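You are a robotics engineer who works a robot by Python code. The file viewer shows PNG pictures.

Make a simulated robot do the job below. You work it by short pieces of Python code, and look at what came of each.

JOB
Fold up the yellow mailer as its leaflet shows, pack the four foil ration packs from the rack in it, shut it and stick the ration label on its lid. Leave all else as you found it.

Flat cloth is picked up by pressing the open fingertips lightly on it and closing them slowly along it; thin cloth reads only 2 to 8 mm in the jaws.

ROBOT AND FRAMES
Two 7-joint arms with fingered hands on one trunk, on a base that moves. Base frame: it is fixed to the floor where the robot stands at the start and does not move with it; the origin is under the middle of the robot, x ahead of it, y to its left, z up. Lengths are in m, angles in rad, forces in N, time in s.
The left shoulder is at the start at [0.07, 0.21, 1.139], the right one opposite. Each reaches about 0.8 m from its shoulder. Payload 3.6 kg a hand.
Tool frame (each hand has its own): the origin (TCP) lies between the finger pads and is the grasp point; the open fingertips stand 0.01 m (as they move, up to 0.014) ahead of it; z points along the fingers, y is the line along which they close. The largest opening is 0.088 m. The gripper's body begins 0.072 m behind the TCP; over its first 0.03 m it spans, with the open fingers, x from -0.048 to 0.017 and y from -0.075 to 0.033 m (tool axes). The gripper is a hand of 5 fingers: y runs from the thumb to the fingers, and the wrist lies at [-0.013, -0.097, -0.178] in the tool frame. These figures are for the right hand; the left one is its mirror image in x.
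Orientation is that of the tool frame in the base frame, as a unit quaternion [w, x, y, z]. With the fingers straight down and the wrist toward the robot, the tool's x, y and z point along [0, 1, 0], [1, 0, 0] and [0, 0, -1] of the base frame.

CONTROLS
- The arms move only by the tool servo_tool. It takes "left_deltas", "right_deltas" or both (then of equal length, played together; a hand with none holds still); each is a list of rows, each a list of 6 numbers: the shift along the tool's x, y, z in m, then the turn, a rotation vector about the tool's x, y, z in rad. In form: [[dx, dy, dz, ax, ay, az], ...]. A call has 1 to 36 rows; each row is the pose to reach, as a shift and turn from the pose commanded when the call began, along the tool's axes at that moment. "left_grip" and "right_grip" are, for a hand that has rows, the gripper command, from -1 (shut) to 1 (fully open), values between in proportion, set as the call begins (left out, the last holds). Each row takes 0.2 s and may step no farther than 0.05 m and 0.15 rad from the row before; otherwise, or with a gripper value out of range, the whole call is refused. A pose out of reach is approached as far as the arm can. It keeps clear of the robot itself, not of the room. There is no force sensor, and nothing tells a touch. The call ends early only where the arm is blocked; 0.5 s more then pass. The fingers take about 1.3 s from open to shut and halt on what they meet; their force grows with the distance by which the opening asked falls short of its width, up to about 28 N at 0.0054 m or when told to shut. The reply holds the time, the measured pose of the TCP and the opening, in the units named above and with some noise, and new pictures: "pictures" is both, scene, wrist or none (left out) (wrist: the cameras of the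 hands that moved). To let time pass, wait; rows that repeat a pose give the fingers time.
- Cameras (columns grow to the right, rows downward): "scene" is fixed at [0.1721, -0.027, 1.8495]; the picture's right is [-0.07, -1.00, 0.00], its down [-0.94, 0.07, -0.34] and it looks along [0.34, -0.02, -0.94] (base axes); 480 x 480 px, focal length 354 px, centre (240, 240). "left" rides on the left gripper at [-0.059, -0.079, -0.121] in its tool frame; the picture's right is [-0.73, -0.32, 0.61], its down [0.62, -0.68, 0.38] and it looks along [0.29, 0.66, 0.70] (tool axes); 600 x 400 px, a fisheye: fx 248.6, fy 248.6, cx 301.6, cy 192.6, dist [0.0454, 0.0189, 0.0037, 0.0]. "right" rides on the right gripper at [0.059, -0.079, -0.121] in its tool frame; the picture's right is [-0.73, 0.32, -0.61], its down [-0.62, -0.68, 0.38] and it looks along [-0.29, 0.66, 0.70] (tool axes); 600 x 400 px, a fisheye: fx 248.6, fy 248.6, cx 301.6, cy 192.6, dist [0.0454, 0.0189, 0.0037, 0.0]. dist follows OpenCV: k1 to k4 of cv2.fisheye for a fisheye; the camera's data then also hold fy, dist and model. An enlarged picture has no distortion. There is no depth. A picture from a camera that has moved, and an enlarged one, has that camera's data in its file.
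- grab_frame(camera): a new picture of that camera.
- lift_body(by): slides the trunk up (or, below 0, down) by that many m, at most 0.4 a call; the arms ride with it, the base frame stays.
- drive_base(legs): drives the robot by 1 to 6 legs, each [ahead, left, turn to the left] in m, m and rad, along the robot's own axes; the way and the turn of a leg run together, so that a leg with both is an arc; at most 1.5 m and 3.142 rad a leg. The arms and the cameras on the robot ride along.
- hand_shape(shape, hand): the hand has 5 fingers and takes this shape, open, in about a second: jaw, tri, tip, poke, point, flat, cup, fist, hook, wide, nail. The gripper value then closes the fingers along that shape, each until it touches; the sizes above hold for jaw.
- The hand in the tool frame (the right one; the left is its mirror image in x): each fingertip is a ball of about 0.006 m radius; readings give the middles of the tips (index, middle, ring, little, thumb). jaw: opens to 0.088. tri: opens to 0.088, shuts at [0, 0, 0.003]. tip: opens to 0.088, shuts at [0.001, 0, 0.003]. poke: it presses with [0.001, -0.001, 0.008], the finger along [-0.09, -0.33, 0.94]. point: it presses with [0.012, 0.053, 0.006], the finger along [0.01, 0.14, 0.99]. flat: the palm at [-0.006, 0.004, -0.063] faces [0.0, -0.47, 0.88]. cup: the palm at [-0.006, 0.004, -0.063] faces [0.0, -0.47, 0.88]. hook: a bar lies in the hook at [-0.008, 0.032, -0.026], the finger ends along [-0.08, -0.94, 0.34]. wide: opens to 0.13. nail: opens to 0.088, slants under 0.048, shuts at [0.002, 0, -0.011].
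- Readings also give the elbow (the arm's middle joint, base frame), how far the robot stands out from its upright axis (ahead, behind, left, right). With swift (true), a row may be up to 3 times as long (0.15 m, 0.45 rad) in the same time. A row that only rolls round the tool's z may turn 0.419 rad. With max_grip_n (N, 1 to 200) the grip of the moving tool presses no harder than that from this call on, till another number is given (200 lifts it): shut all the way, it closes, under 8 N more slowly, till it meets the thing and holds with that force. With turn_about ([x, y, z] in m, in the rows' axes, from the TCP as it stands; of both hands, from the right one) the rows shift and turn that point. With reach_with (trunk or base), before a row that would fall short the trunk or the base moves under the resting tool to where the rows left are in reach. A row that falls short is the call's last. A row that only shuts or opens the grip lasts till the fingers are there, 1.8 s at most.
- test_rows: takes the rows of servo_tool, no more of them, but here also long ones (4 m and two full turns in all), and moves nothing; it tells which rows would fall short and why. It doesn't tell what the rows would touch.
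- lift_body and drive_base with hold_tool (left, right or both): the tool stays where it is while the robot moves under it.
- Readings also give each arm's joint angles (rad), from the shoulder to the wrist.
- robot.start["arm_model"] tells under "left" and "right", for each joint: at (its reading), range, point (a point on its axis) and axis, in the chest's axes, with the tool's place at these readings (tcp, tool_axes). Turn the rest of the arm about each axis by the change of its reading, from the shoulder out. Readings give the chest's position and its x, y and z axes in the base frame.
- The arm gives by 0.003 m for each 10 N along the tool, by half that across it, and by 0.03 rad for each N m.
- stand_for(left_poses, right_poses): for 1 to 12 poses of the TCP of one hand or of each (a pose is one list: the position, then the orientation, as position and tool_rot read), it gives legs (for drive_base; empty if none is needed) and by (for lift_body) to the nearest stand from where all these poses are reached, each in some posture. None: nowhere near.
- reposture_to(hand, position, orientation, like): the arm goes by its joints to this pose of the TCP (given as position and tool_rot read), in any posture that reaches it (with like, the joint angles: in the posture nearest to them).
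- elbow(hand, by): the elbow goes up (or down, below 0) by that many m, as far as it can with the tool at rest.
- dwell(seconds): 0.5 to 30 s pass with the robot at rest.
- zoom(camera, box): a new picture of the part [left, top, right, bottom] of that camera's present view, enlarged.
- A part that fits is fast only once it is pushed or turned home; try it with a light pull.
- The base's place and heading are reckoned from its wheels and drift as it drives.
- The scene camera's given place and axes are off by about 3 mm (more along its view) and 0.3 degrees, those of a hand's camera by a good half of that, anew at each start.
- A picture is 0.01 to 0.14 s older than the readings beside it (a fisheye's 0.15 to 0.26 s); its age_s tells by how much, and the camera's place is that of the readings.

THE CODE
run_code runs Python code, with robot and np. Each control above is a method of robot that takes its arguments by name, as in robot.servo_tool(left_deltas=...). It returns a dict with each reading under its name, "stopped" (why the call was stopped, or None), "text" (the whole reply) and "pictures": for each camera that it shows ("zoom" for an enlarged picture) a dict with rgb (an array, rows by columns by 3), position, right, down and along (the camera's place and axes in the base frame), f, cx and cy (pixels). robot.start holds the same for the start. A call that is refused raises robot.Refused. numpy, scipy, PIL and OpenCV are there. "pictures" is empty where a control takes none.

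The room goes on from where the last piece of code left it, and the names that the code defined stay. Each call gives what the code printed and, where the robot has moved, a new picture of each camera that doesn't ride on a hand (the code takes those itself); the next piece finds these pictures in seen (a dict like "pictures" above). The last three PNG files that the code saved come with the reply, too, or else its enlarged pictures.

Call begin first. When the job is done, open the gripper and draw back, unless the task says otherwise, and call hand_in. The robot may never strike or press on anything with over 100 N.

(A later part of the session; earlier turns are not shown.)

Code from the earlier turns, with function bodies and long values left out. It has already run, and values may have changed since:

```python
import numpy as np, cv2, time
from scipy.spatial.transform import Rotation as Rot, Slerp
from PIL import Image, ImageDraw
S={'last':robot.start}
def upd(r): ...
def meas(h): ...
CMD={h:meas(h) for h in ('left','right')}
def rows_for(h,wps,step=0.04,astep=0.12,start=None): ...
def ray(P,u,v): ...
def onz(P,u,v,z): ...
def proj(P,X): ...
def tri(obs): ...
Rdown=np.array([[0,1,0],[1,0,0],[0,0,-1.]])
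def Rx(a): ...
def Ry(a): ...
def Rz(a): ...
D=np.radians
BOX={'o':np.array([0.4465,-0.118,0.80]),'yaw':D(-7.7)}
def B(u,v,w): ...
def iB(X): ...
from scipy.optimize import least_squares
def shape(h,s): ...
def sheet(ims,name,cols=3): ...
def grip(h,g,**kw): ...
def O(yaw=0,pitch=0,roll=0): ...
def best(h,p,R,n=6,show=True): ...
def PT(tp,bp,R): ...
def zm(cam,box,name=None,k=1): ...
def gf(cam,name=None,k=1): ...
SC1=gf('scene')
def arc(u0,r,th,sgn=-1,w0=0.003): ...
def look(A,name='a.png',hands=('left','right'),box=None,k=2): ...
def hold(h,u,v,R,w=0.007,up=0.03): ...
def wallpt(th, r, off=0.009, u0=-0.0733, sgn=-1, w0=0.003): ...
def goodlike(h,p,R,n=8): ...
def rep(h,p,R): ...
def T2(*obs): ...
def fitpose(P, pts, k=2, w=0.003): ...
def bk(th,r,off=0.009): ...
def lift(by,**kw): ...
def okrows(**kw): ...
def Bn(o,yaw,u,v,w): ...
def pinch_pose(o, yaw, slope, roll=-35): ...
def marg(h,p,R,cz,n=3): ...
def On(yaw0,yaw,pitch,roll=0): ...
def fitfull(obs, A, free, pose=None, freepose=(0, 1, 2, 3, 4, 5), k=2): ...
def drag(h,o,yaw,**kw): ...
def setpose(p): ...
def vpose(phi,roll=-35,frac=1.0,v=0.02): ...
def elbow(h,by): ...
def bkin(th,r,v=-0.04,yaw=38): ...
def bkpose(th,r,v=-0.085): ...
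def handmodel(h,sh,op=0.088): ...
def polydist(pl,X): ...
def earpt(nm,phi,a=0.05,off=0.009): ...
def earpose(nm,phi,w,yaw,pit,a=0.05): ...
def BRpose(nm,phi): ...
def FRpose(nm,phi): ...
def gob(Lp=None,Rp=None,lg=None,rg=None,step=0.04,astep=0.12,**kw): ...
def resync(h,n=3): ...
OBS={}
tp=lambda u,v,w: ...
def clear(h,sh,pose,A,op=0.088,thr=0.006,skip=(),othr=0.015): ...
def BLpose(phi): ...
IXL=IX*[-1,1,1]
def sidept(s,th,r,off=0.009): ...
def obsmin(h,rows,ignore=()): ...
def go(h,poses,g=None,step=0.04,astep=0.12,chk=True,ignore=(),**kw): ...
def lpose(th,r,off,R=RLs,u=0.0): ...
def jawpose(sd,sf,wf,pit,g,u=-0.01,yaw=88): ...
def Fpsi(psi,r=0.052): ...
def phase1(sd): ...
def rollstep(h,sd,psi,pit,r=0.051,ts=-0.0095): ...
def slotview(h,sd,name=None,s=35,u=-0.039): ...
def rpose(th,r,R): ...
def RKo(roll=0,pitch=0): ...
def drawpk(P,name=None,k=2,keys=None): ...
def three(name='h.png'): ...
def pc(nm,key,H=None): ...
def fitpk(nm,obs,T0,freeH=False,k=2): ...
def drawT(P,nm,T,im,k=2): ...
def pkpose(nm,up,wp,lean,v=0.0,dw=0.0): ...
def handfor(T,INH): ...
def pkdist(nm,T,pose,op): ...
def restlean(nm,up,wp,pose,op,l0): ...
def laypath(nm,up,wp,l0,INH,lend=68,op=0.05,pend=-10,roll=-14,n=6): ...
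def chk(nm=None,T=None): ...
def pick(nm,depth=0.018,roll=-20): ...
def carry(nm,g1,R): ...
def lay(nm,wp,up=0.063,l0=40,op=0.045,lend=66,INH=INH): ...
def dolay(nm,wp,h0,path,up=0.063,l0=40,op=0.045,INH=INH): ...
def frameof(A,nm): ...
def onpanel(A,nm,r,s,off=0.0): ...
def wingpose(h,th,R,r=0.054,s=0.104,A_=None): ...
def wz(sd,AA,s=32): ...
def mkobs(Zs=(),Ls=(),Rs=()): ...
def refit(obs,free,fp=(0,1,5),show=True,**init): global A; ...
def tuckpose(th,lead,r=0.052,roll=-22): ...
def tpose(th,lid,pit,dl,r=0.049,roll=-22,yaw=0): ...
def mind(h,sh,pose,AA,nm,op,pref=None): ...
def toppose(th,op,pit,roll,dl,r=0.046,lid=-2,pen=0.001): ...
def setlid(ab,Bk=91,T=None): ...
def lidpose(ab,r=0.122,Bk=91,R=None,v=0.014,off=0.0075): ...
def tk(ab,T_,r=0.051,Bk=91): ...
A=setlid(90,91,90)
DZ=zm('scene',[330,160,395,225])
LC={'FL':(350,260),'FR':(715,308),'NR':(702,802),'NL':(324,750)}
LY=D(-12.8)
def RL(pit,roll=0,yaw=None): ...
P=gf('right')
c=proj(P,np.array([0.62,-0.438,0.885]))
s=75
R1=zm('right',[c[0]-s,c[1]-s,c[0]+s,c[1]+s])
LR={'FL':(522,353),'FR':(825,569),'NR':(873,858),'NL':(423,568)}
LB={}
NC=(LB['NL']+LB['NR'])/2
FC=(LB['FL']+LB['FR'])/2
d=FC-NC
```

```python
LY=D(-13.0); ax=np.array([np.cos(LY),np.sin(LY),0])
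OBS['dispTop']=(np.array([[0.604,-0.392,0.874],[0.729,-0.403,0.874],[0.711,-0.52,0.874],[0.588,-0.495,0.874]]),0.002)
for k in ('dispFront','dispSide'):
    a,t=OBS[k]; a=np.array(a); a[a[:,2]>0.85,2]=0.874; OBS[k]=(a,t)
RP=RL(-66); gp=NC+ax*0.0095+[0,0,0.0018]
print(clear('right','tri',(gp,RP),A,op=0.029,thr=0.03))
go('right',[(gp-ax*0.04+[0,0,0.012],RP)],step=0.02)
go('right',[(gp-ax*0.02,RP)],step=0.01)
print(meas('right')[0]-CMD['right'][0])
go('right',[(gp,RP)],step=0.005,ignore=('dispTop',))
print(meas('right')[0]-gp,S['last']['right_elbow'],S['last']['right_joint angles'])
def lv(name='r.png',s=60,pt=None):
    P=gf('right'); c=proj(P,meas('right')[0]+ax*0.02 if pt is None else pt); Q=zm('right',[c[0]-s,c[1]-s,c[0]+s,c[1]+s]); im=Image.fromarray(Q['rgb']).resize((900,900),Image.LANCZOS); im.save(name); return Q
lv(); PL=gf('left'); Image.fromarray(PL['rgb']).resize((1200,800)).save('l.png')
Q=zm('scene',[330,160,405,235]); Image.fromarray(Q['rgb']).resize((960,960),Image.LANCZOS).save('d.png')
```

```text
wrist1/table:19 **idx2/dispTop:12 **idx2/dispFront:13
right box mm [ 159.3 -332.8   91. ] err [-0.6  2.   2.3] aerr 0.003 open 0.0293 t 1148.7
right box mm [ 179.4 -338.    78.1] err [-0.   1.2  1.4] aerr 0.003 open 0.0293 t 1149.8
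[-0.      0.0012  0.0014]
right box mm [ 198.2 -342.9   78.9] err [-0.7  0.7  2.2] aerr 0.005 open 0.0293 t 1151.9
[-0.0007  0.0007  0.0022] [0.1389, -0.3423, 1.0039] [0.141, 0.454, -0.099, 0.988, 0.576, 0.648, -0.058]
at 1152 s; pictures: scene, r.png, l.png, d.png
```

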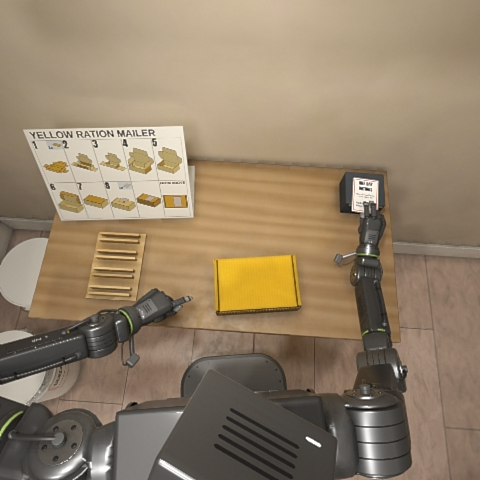

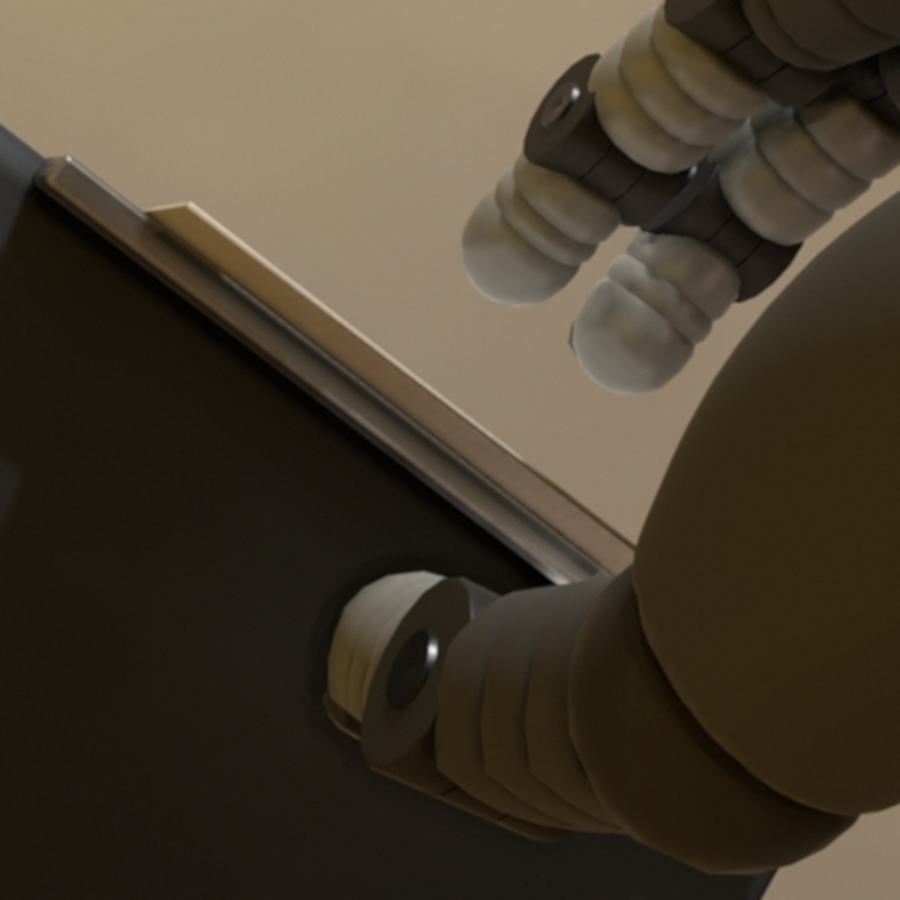

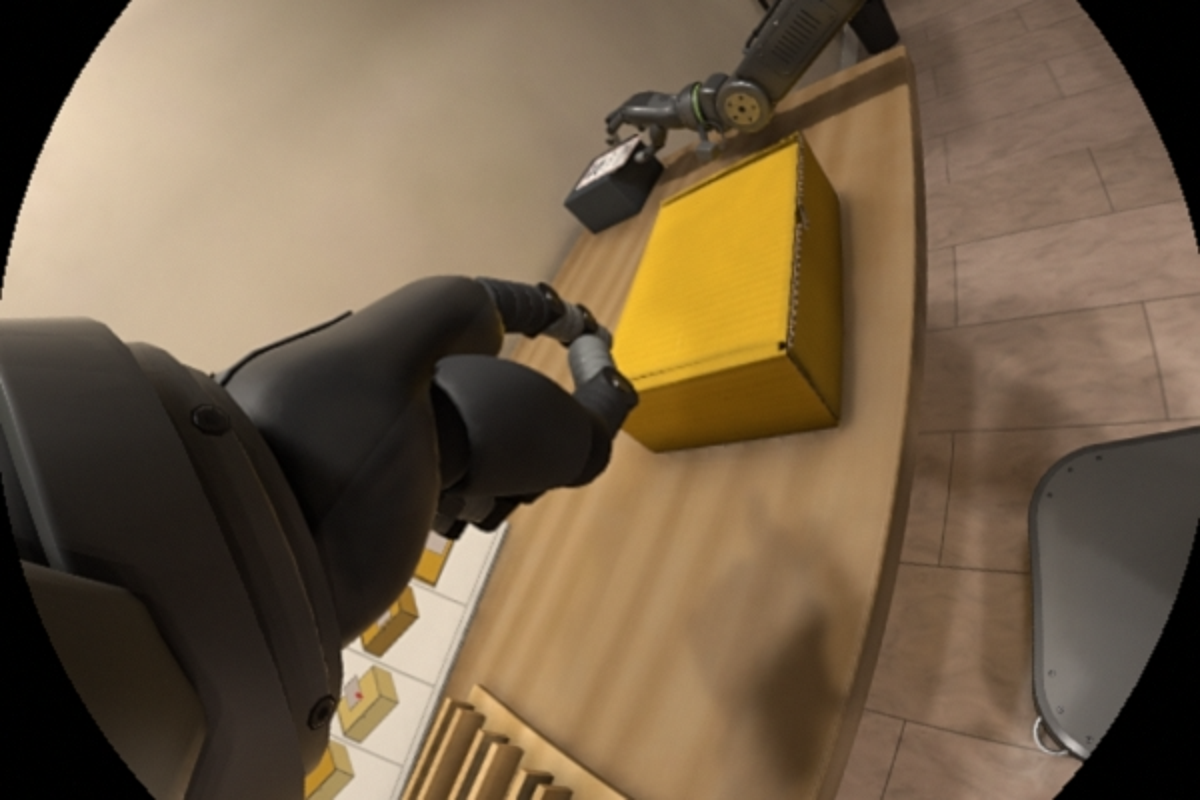

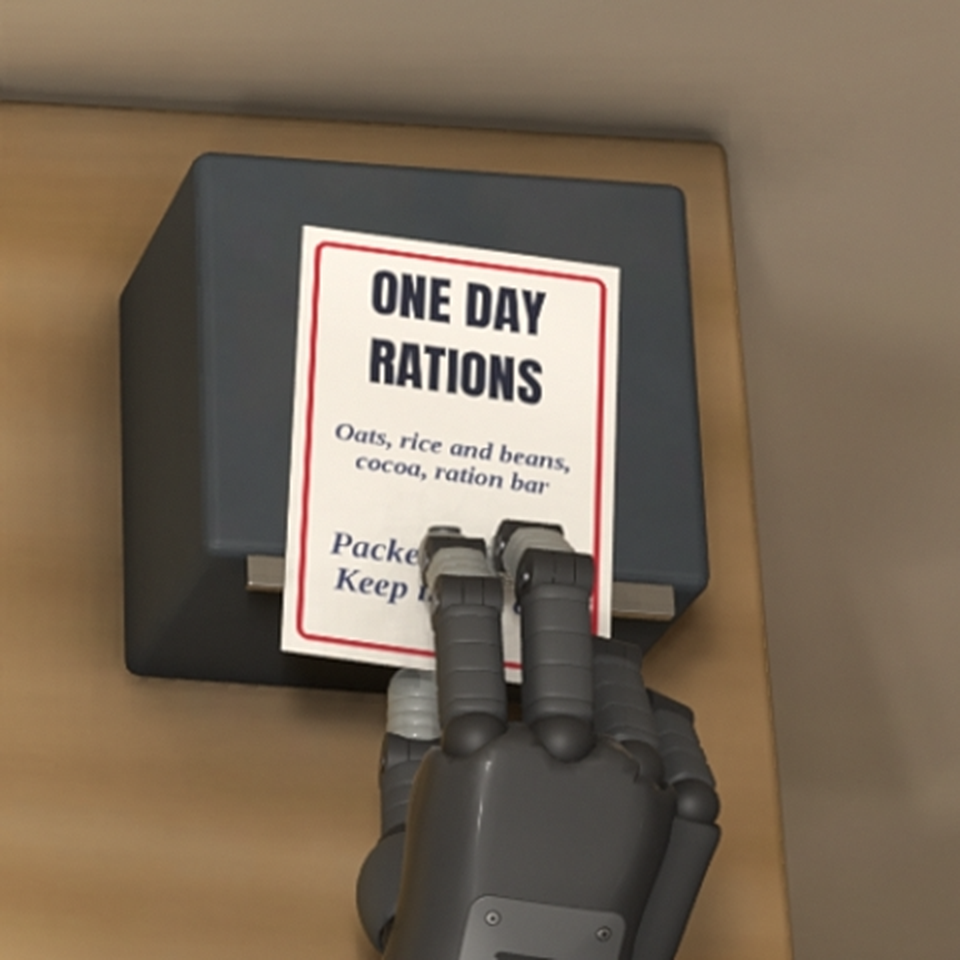

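```python
RP=RL(-68); gp2=gp+ax*0.001+[0,0,-0.002]
go('right',[(gp2,RP)],ignore=('dispTop',),g=-0.8)
upd(robot.dwell(seconds=0.5))
print(meas('right')[0]-gp)
def tipsL():
    p,R=meas('right'); W=np.array(S['last']['right_fingertips'])@R.T+p-NC; return np.round(np.c_[W@ax,W@np.array([-ax[1],ax[0],0]),W[:,2]]*1000,1)[[0,1,4]]
print(tipsL()); lv('r.png',s=45)
```

```text
right box mm [ 198.5 -345.    76.1] err [-1.4 -1.1  1.4] aerr 0.005 open 0.0129 t 1152.7
[-0.0003 -0.0013 -0.0006]
[[14.4  5.8  7.3]
 [14.3 -8.4  6.9]
 [ 6.9 -0.4 -3.1]]
at 1153 s; pictures: scene, r.png
```

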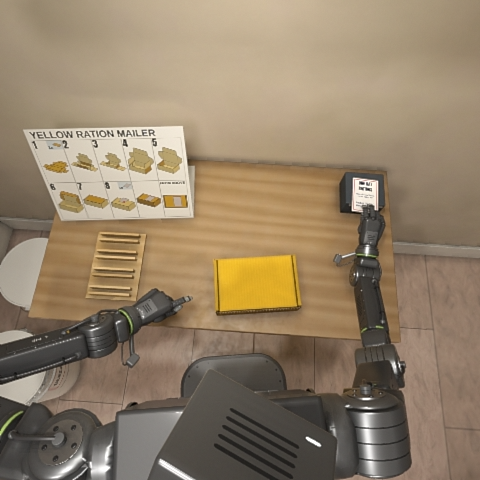

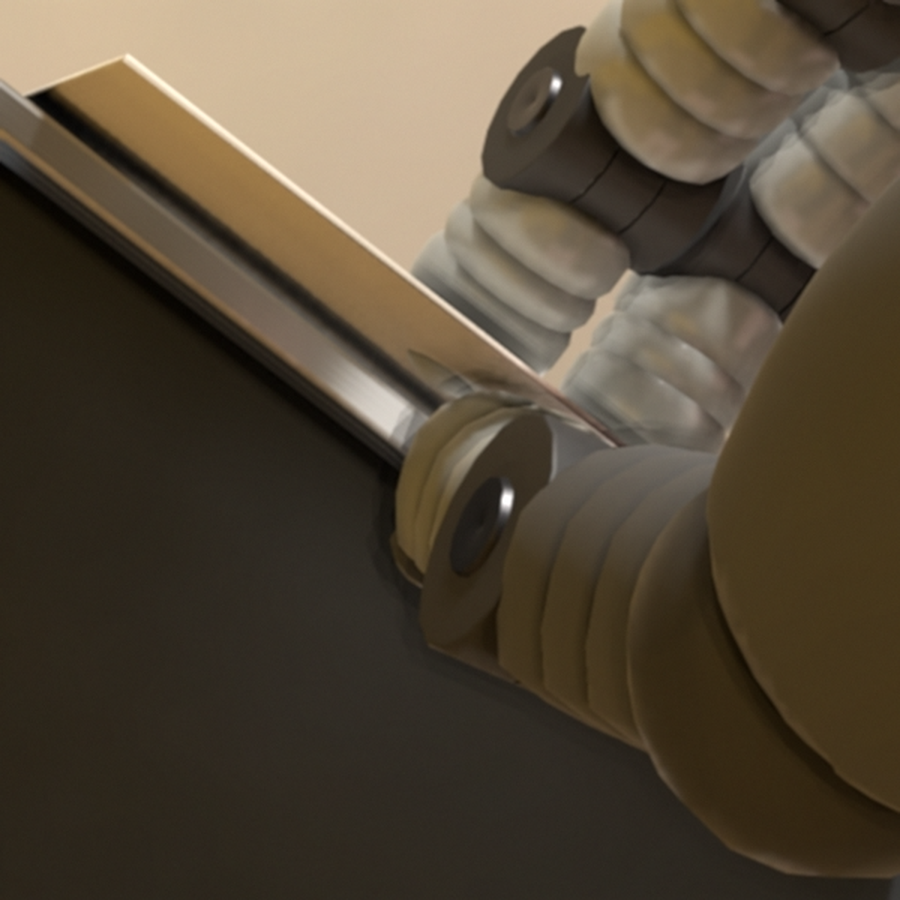

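```python
go('right',[(gp2,RP)],ignore=('dispTop','dispFront'),g=-0.55)
gp3=gp2+ax*0.0025+[0,0,-0.0015]
go('right',[(gp3,RP)],ignore=('dispTop','dispFront'))
print(tipsL())
grip('right',-1,max_grip_n=10)
print(tipsL(),np.round(np.array(S['last']['right_fingertips'])*1000,1)); lv('r.png',s=45)
Q=zm('scene',[330,160,405,235]); Image.fromarray(Q['rgb']).resize((960,960),Image.LANCZOS).save('d.png')
c=proj(gf('left'),NC+ax*0.03); Q=zm('left',[c[0]-28,c[1]-28,c[0]+28,c[1]+28]); Image.fromarray(Q['rgb']).save('l.png')
```

```text
right box mm [ 198.6 -344.9   76.1] err [-1.3 -1.   1.4] aerr 0.005 open 0.0193 t 1154.7
right box mm [ 202.5 -345.4   76.5] err [ 0.1 -1.1  3.3] aerr 0.004 open 0.0196 t 1155.2
[[ 22.6   6.6  14.5]
 [ 21.5  -8.   15.7]
 [  8.5  -1.6 -14.7]]
right box mm [ 202.8 -344.2   76.7] err [0.5 0.1 3.5] aerr 0.002 open 0.0002 t 1156.7
[[18.3  8.1  5.6]
 [18.2 -6.1  5.4]
 [13.2  0.5 -3.8]] [[  7.9   5.4   3.1]
 [ -6.3   5.1   3. ]
 [-21.7  -6.7 -49.2]
 [-29.8  -7.2 -53. ]
 [  0.3  -5.3   1.9]]
at 1157 s; pictures: scene, r.png, d.png, l.png
```

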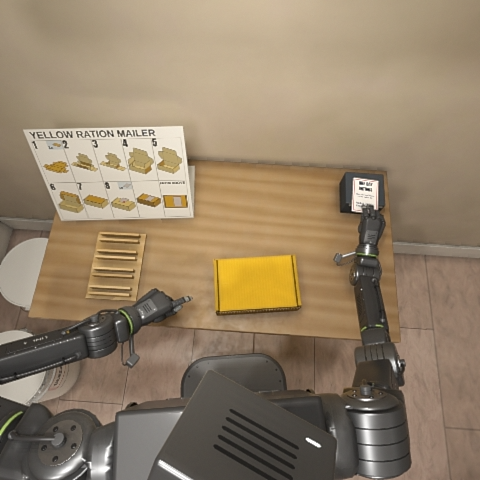

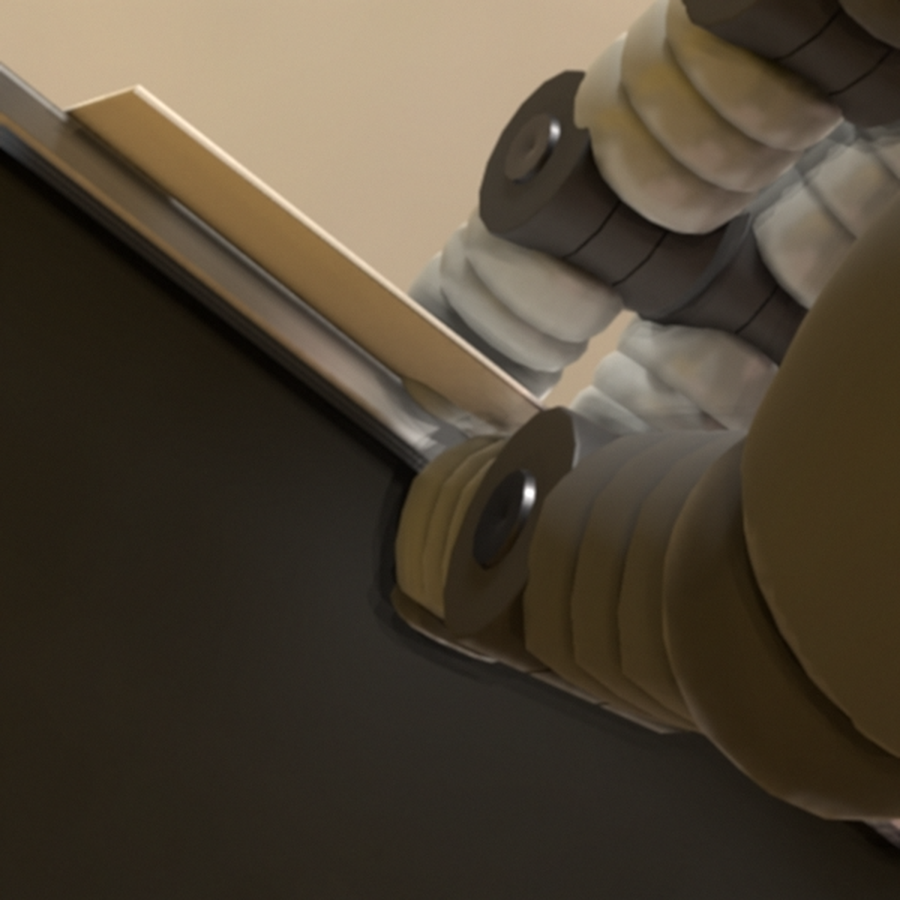

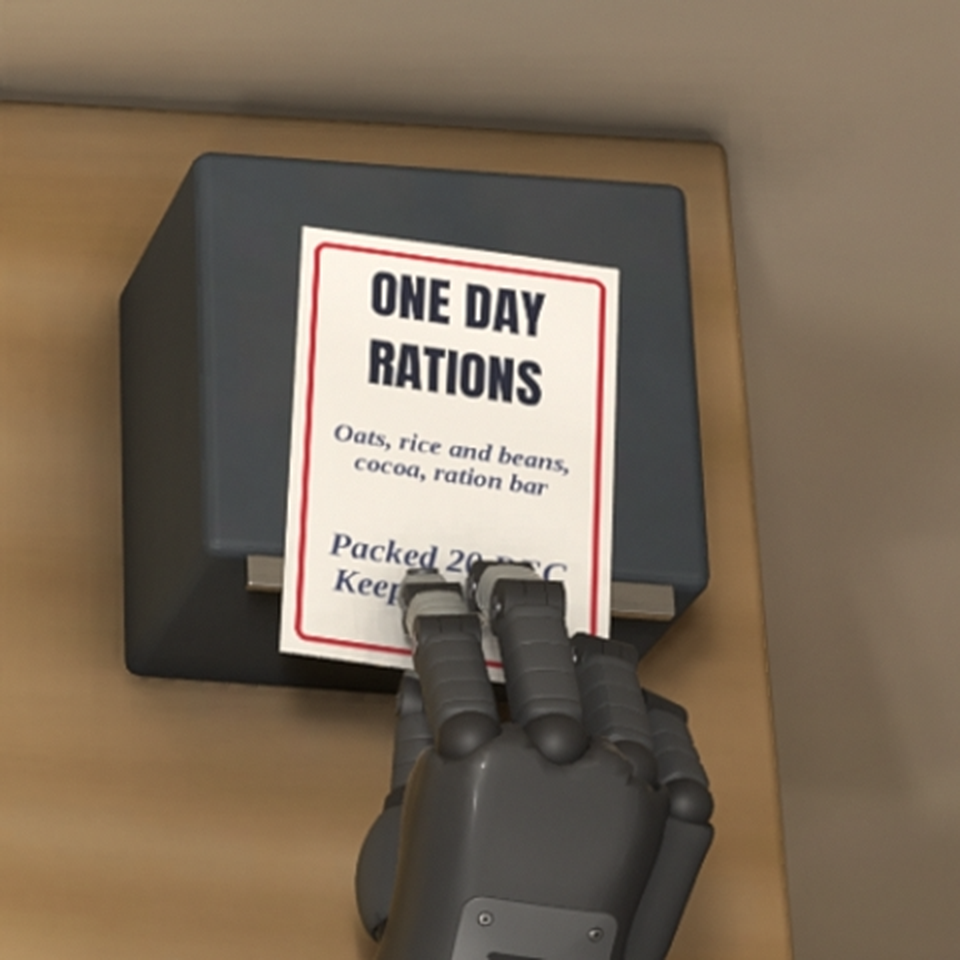

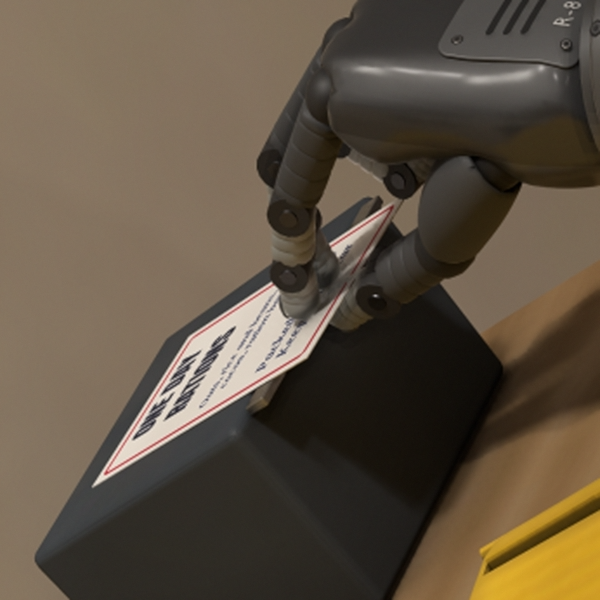

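```python
def lview(pt=None,s=32):
    pt=meas('right')[0]+ax*0.04-[0,0,0.01] if pt is None else pt
    c=proj(gf('left'),pt); Q=zm('left',[c[0]-s,c[1]-s,c[0]+s,c[1]+s]); return Image.fromarray(Q['rgb'])
go('right',[(gp3-ax*0.002+[0,0,0.012],RP)],step=0.002,ignore=('dispTop','dispFront'))
a=lview()
go('right',[(gp3-ax*0.006+[0,0,0.03],RP)],step=0.003,ignore=('dispTop','dispFront'))
b=lview(); sheet([a,b],'l.png',2)
print(np.round(np.array(S['last']['right_fingertips'])*1000,1)[[0,1,4]])
Q=zm('scene',[330,160,405,235]); Image.fromarray(Q['rgb']).resize((960,960),Image.LANCZOS).save('d.png'); lv('r.png',s=70)
```

```text
right box mm [ 198.5 -343.7   87.2] err [-1.9  0.3  2. ] aerr 0.006 open 0.0001 t 1158.6
right box mm [ 195.6 -343.5  105.1] err [-0.9 -0.4  1.9] aerr 0.006 open 0.0001 t 1160.5
[[ 7.   4.3  3.5]
 [-6.   3.7  3.1]
 [ 0.3 -5.3  1.9]]
at 1160 s; pictures: scene, l.png, d.png, r.png
```

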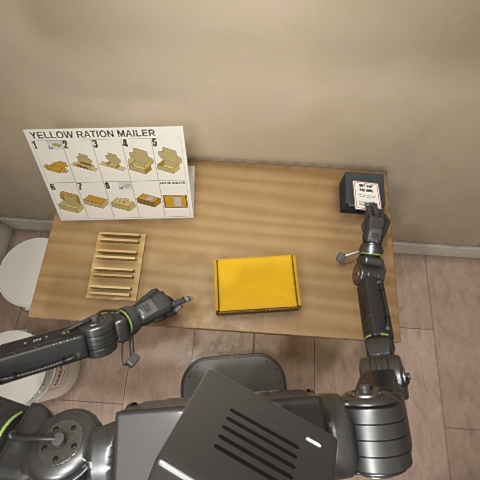

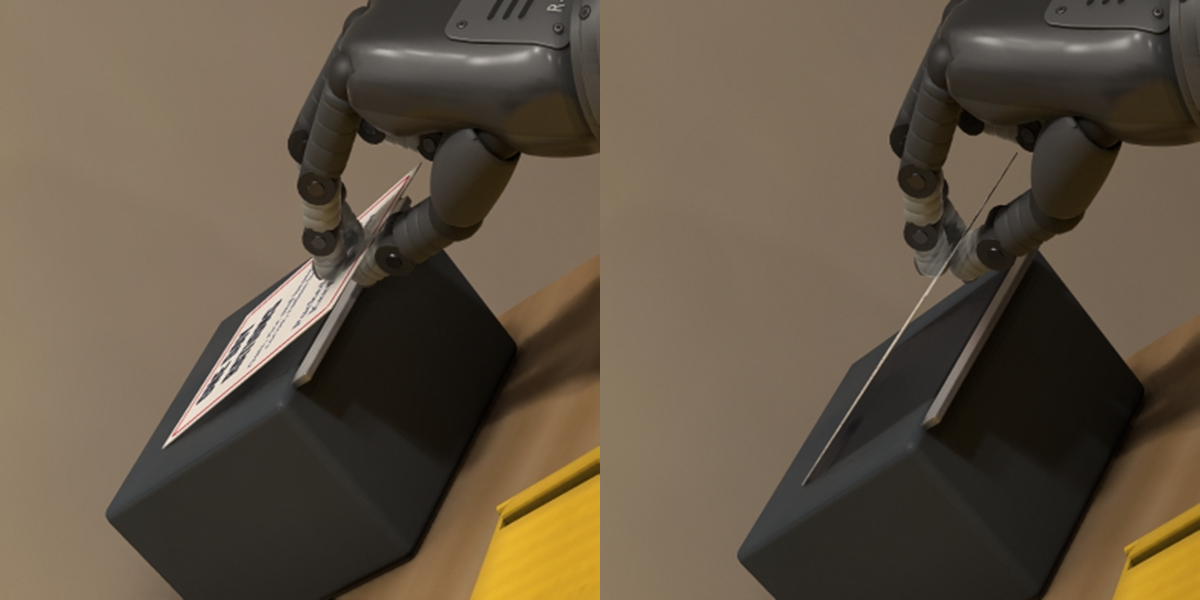

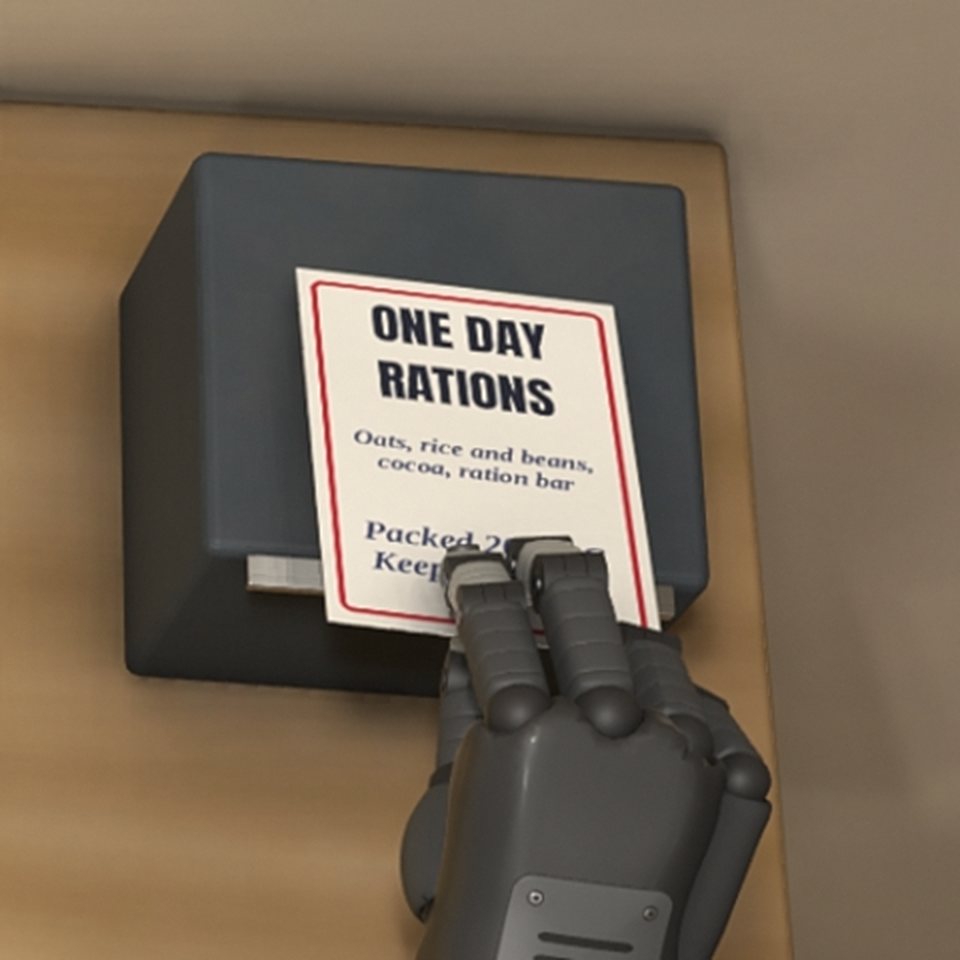

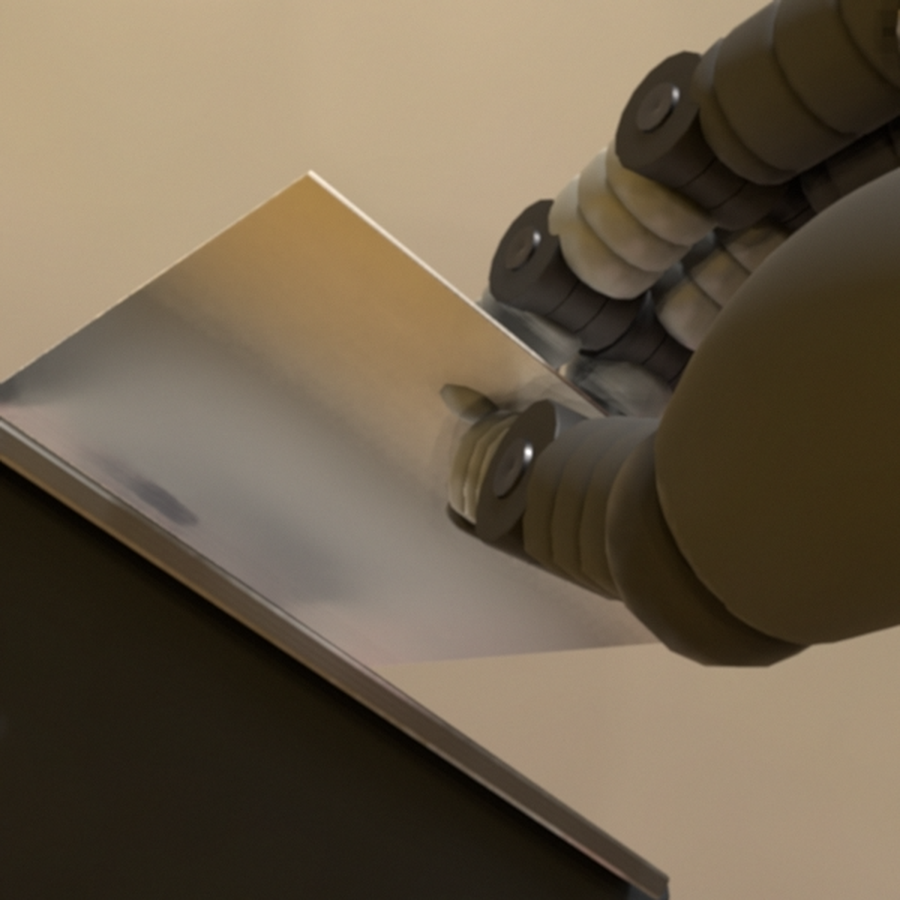

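```python
go('right',[(gp3-ax*0.012+[0,0,0.085],RP)],step=0.006,ignore=('dispTop','dispFront'))
a=lview(s=36)
RPl=O(0,-76,0)
go('right',[(np.array([0.48,-0.32,0.975]),RL(-70,0,D(-6))),(B(-0.04,-0.06,0.17),RPl),(B(-0.043,-0.019,0.16),RPl)],step=0.02,astep=0.06)
print(S['last']['right_joint angles'],S['last']['right_elbow'],np.round(np.array(S['last']['right_fingertips'])*1000,1)[[0,1,4]])
def labviews():
    c=proj(SC1,B(0.0,-0.01,0.10)); s=48; S['Z']=zm('scene',[c[0]-s,c[1]-s,c[0]+s,c[1]+s])
    pt=B(0.0,-0.019,0.0)+[0,0,meas('right')[0][2]-0.8-0.02]
    c=proj(gf('left'),pt); s=70; S['Lz']=zm('left',[c[0]-s,c[1]-s,c[0]+s,c[1]+s])
    c=proj(gf('right'),pt); s=100; S['Rz']=zm('right',[c[0]-s,c[1]-s,c[0]+s,c[1]+s])
    for k,n in (('Z','a.png'),('Lz','l.png'),('Rz','r.png')):
        im=Image.fromarray(S[k]['rgb']); im.resize((im.width*2,im.height*2),Image.LANCZOS).save(n)
labviews()
```

```text
right box mm [ 189.4 -341.5  159.2] err [-1.2  0.2  1. ] aerr 0.005 open 0.0001 t 1162.9
right box mm [-45.2 -18.1 160.4] err [-2.2  0.9  0.4] aerr 0.004 open 0.0001 t 1168.2
[-0.621, 0.216, -0.469, 1.951, 0.572, 0.846, -0.723] [-0.0824, -0.2637, 1.0147] [[ 8.3  3.4  2.8]
 [-6.9  3.1  2.8]
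 [ 0.3 -5.3  1.9]]
at 1168 s; pictures: scene, a.png, l.png, r.png
```

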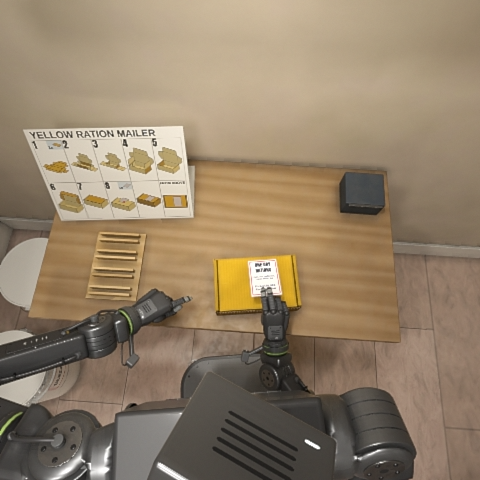

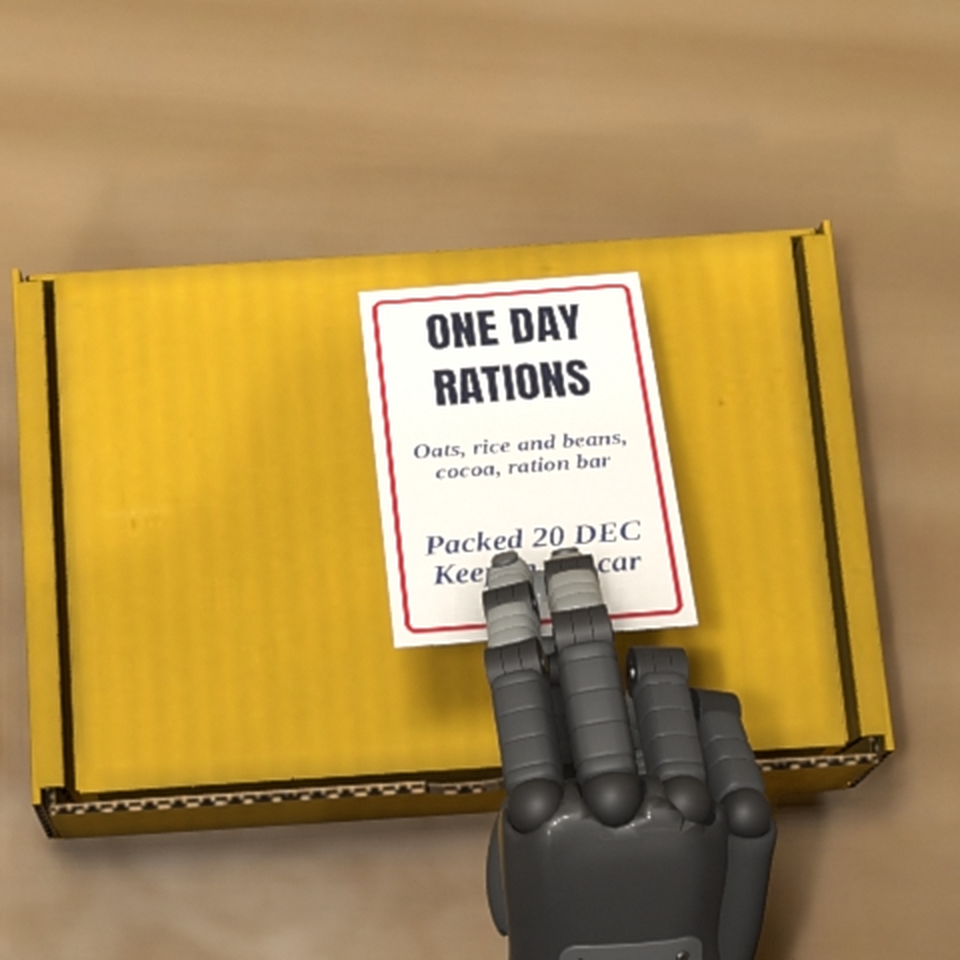

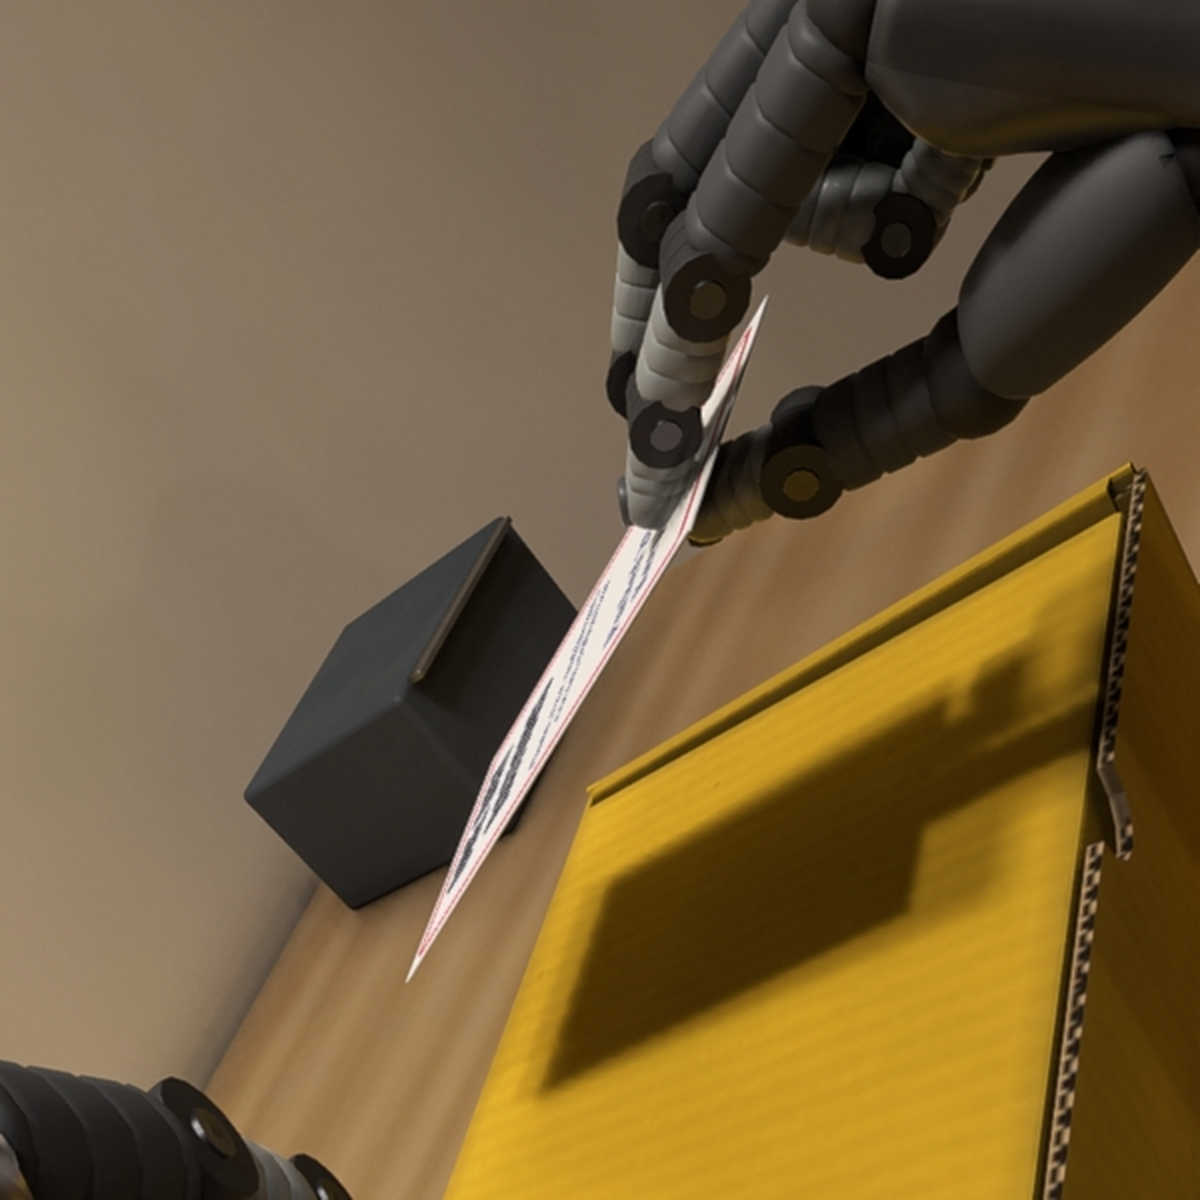

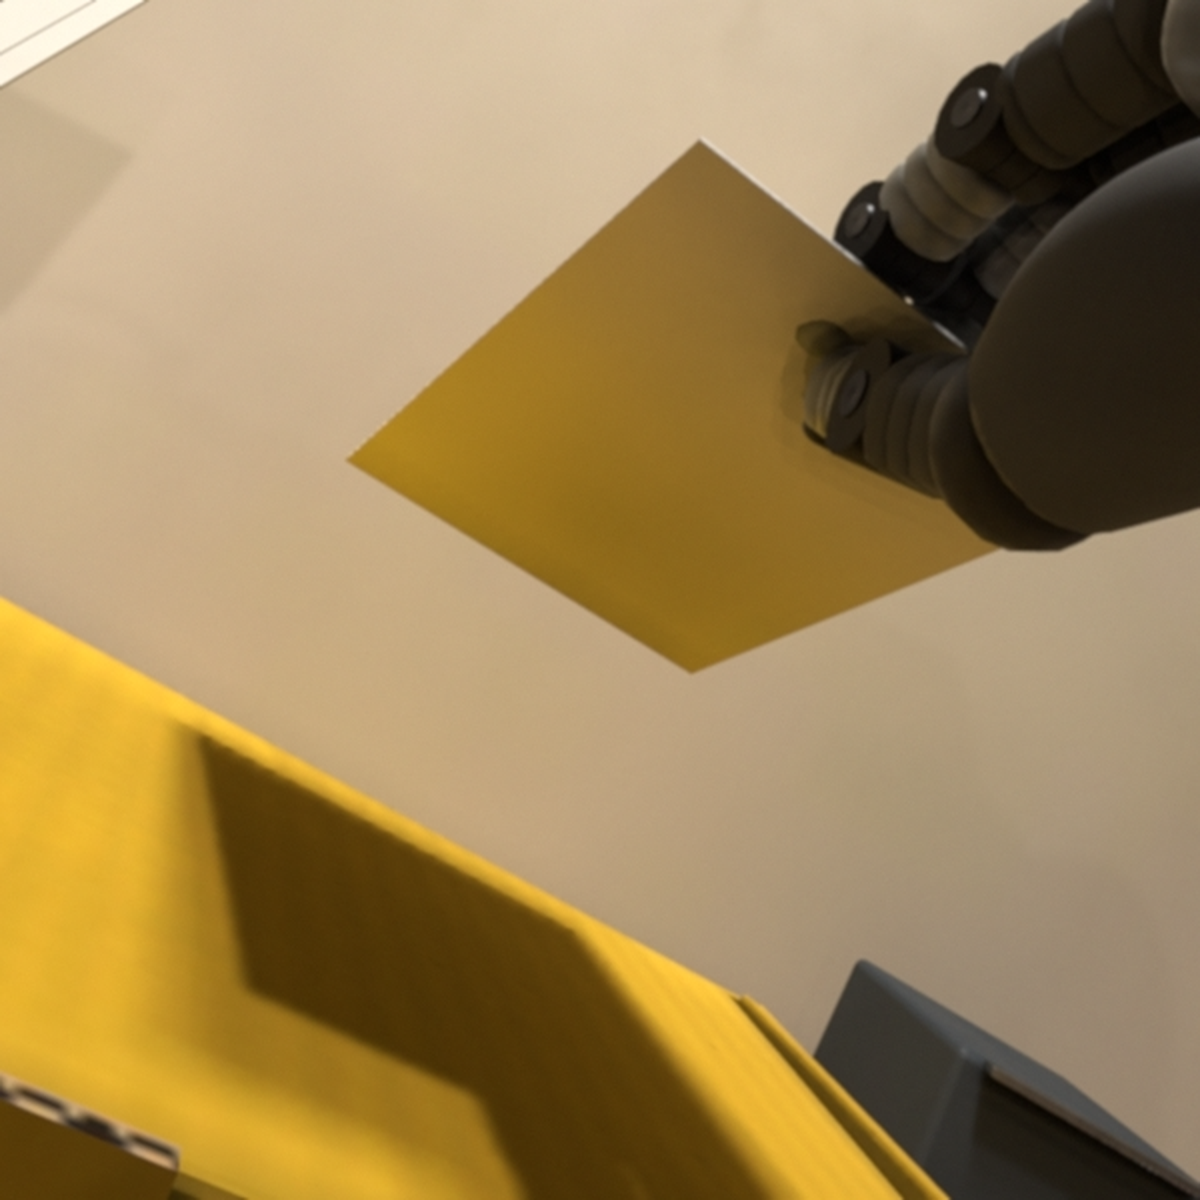

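```python
LPT={'FL':np.array([0.057,0.038,0]),'FR':np.array([0.057,-0.038,0]),'NL':np.array([-0.057,0.038,0]),'NR':np.array([-0.057,-0.038,0])}
def fitlab(obs,T0):
    def un(x): return T0[0]+x[:3], Rot.from_rotvec(x[3:6]).as_matrix()@T0[1]
    def f(x):
        p,R=un(x); out=[]
        for P,key,c,r in obs:
            o,d=ray(P,c/2,r/2); out+=list(np.cross(p+R@LPT[key]-o,d)*1000)
        return np.r_[out,x*0.5]
    s=least_squares(f,np.zeros(6),loss='soft_l1'); p,R=un(s.x)
    print('centre',np.round(iB(p)*1000,1),'xyz',np.round(Rot.from_matrix(Rz(BOX['yaw']).T@R).as_euler('xyz',degrees=True),1),'res mm',np.round(np.linalg.norm(s.fun[:3*len(obs)].reshape(-1,3),axis=1),1))
    print({k:np.round(iB(p+R@v)*1000,1).tolist() for k,v in LPT.items()})
    return p,R
obs=[(S['Z'],'FL',359,292),(S['Z'],'FR',638,271),(S['Z'],'NL',394,648),(S['Z'],'NR',698,624),(S['Lz'],'FL',406,984),(S['Lz'],'NR',767,294),(S['Lz'],'NL',697,520),(S['Lz'],'FR',493,758),(S['Rz'],'NL',701,139),(S['Rz'],'FL',346,460),(S['Rz'],'FR',693,674)]
TL=fitlab(obs,(B(0,-0.019,0.14),Rz(BOX['yaw'])))
ph,Rh=meas('right'); INL=(Rh.T@(TL[0]-ph),Rh.T@TL[1]); print(np.round(INL[0]*1000,1))
for nm,c,r in [('lid FL',55,272),('lid FR',792,232),('lid NL',77,793),('lid NR',846,746),('out FL',13,269),('out FR',830,220),('out NL',32,803),('out NR',894,749)]: print(nm,np.round(iB(onz(S['Z'],c/2,r/2,0.878))*1000,1))
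X,e=tri([(S['Z'],846/2,746/2),(S['Lz'],1121/2,512/2)]); print(np.round(iB(X)*1000,1),e)
X,e=tri([(S['Z'],792/2,236/2),(S['Lz'],592/2,804/2)]); print(np.round(iB(X)*1000,1),e)
```

```text
centre [ -3.9 -18.  143.9] xyz [-0.9 22.5  0. ] res mm [0.4 0.4 0.6 0.8 0.6 0.4 2.  0.7 0.3 0.3 0. ]
{'FL': [48.5, 20.0, 121.5], 'FR': [49.0, -56.0, 122.6], 'NL': [-56.8, 19.9, 165.1], 'NR': [-56.3, -56.1, 166.3]}
[ 0.1 -5.9 44.1]
lid FL [ 73.1 103.6  78. ]
lid FR [  71.  -106.6   78. ]
lid NL [-73.7 104.4  78. ]
lid NR [ -75.  -104.3   78. ]
out FL [ 74.7 115.4  78. ]
out FR [  73.9 -117.8   78. ]
out NL [-75.5 116.6  78. ]
out NR [ -76.6 -117.2   78. ]
[ -74.3 -104.9   74.2] [7.671811905174132e-05, 7.671811905174442e-05]
[  69.4 -106.7   77.7] [0.0005523755201989647, 0.0005523755201989895]
at 1168 s; pictures: none, as the robot has not moved
```

```python
def labhand(tilt,dw,uf=0.0555,v=-0.0203,yaw=-0.45):
    R=Rz(BOX['yaw']+D(yaw))@Ry(D(tilt)); p=B(uf,v,0.0778+dw)-R@np.array([0.057,0,0])
    return handfor((p,R),INL)
h1=labhand(19.5,0.004); print(np.round(iB(h1[0])*1000),clear('right','tri',h1,A,op=0.0,thr=0.015),'|',clear('right','tri',h1,A,op=0.014,thr=0.015))
RN=O(-70,-3); pin=PT(IXL,(0.051,-0.02,0.086),RN); print(clear('left','point',pin,A,thr=0.015))
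go('left',[PT(IXL,(0.02,0.10,0.16),RN),PT(IXL,(0.052,0.0,0.14),RN)])
go('right',[labhand(19.5,0.02),h1],step=0.008)
labviews()
```

```text
[-40. -20. 115.] wrist1/table:12 thb1/F:15 thb0/F:15  | thb1/F:12 wrist1/table:12 thb1/Lid:13 thb1/T:13 thb0/F:13 thb2/Lid:14 thb0/T:15 thb0/Lid:15 
idx2/Lid:1 idx1/Lid:9 
left box mm [ 42.4  56.  135.1] err [-2.5  1.2 -2.1] aerr 0.004 open 0.0806 t 1170.6
right box mm [-40.7 -20.4 117.3] err [-0.4 -0.8  2.1] aerr 0.002 open 0.0001 t 1173.1
at 1173 s; pictures: scene, a.png, l.png, r.png
```

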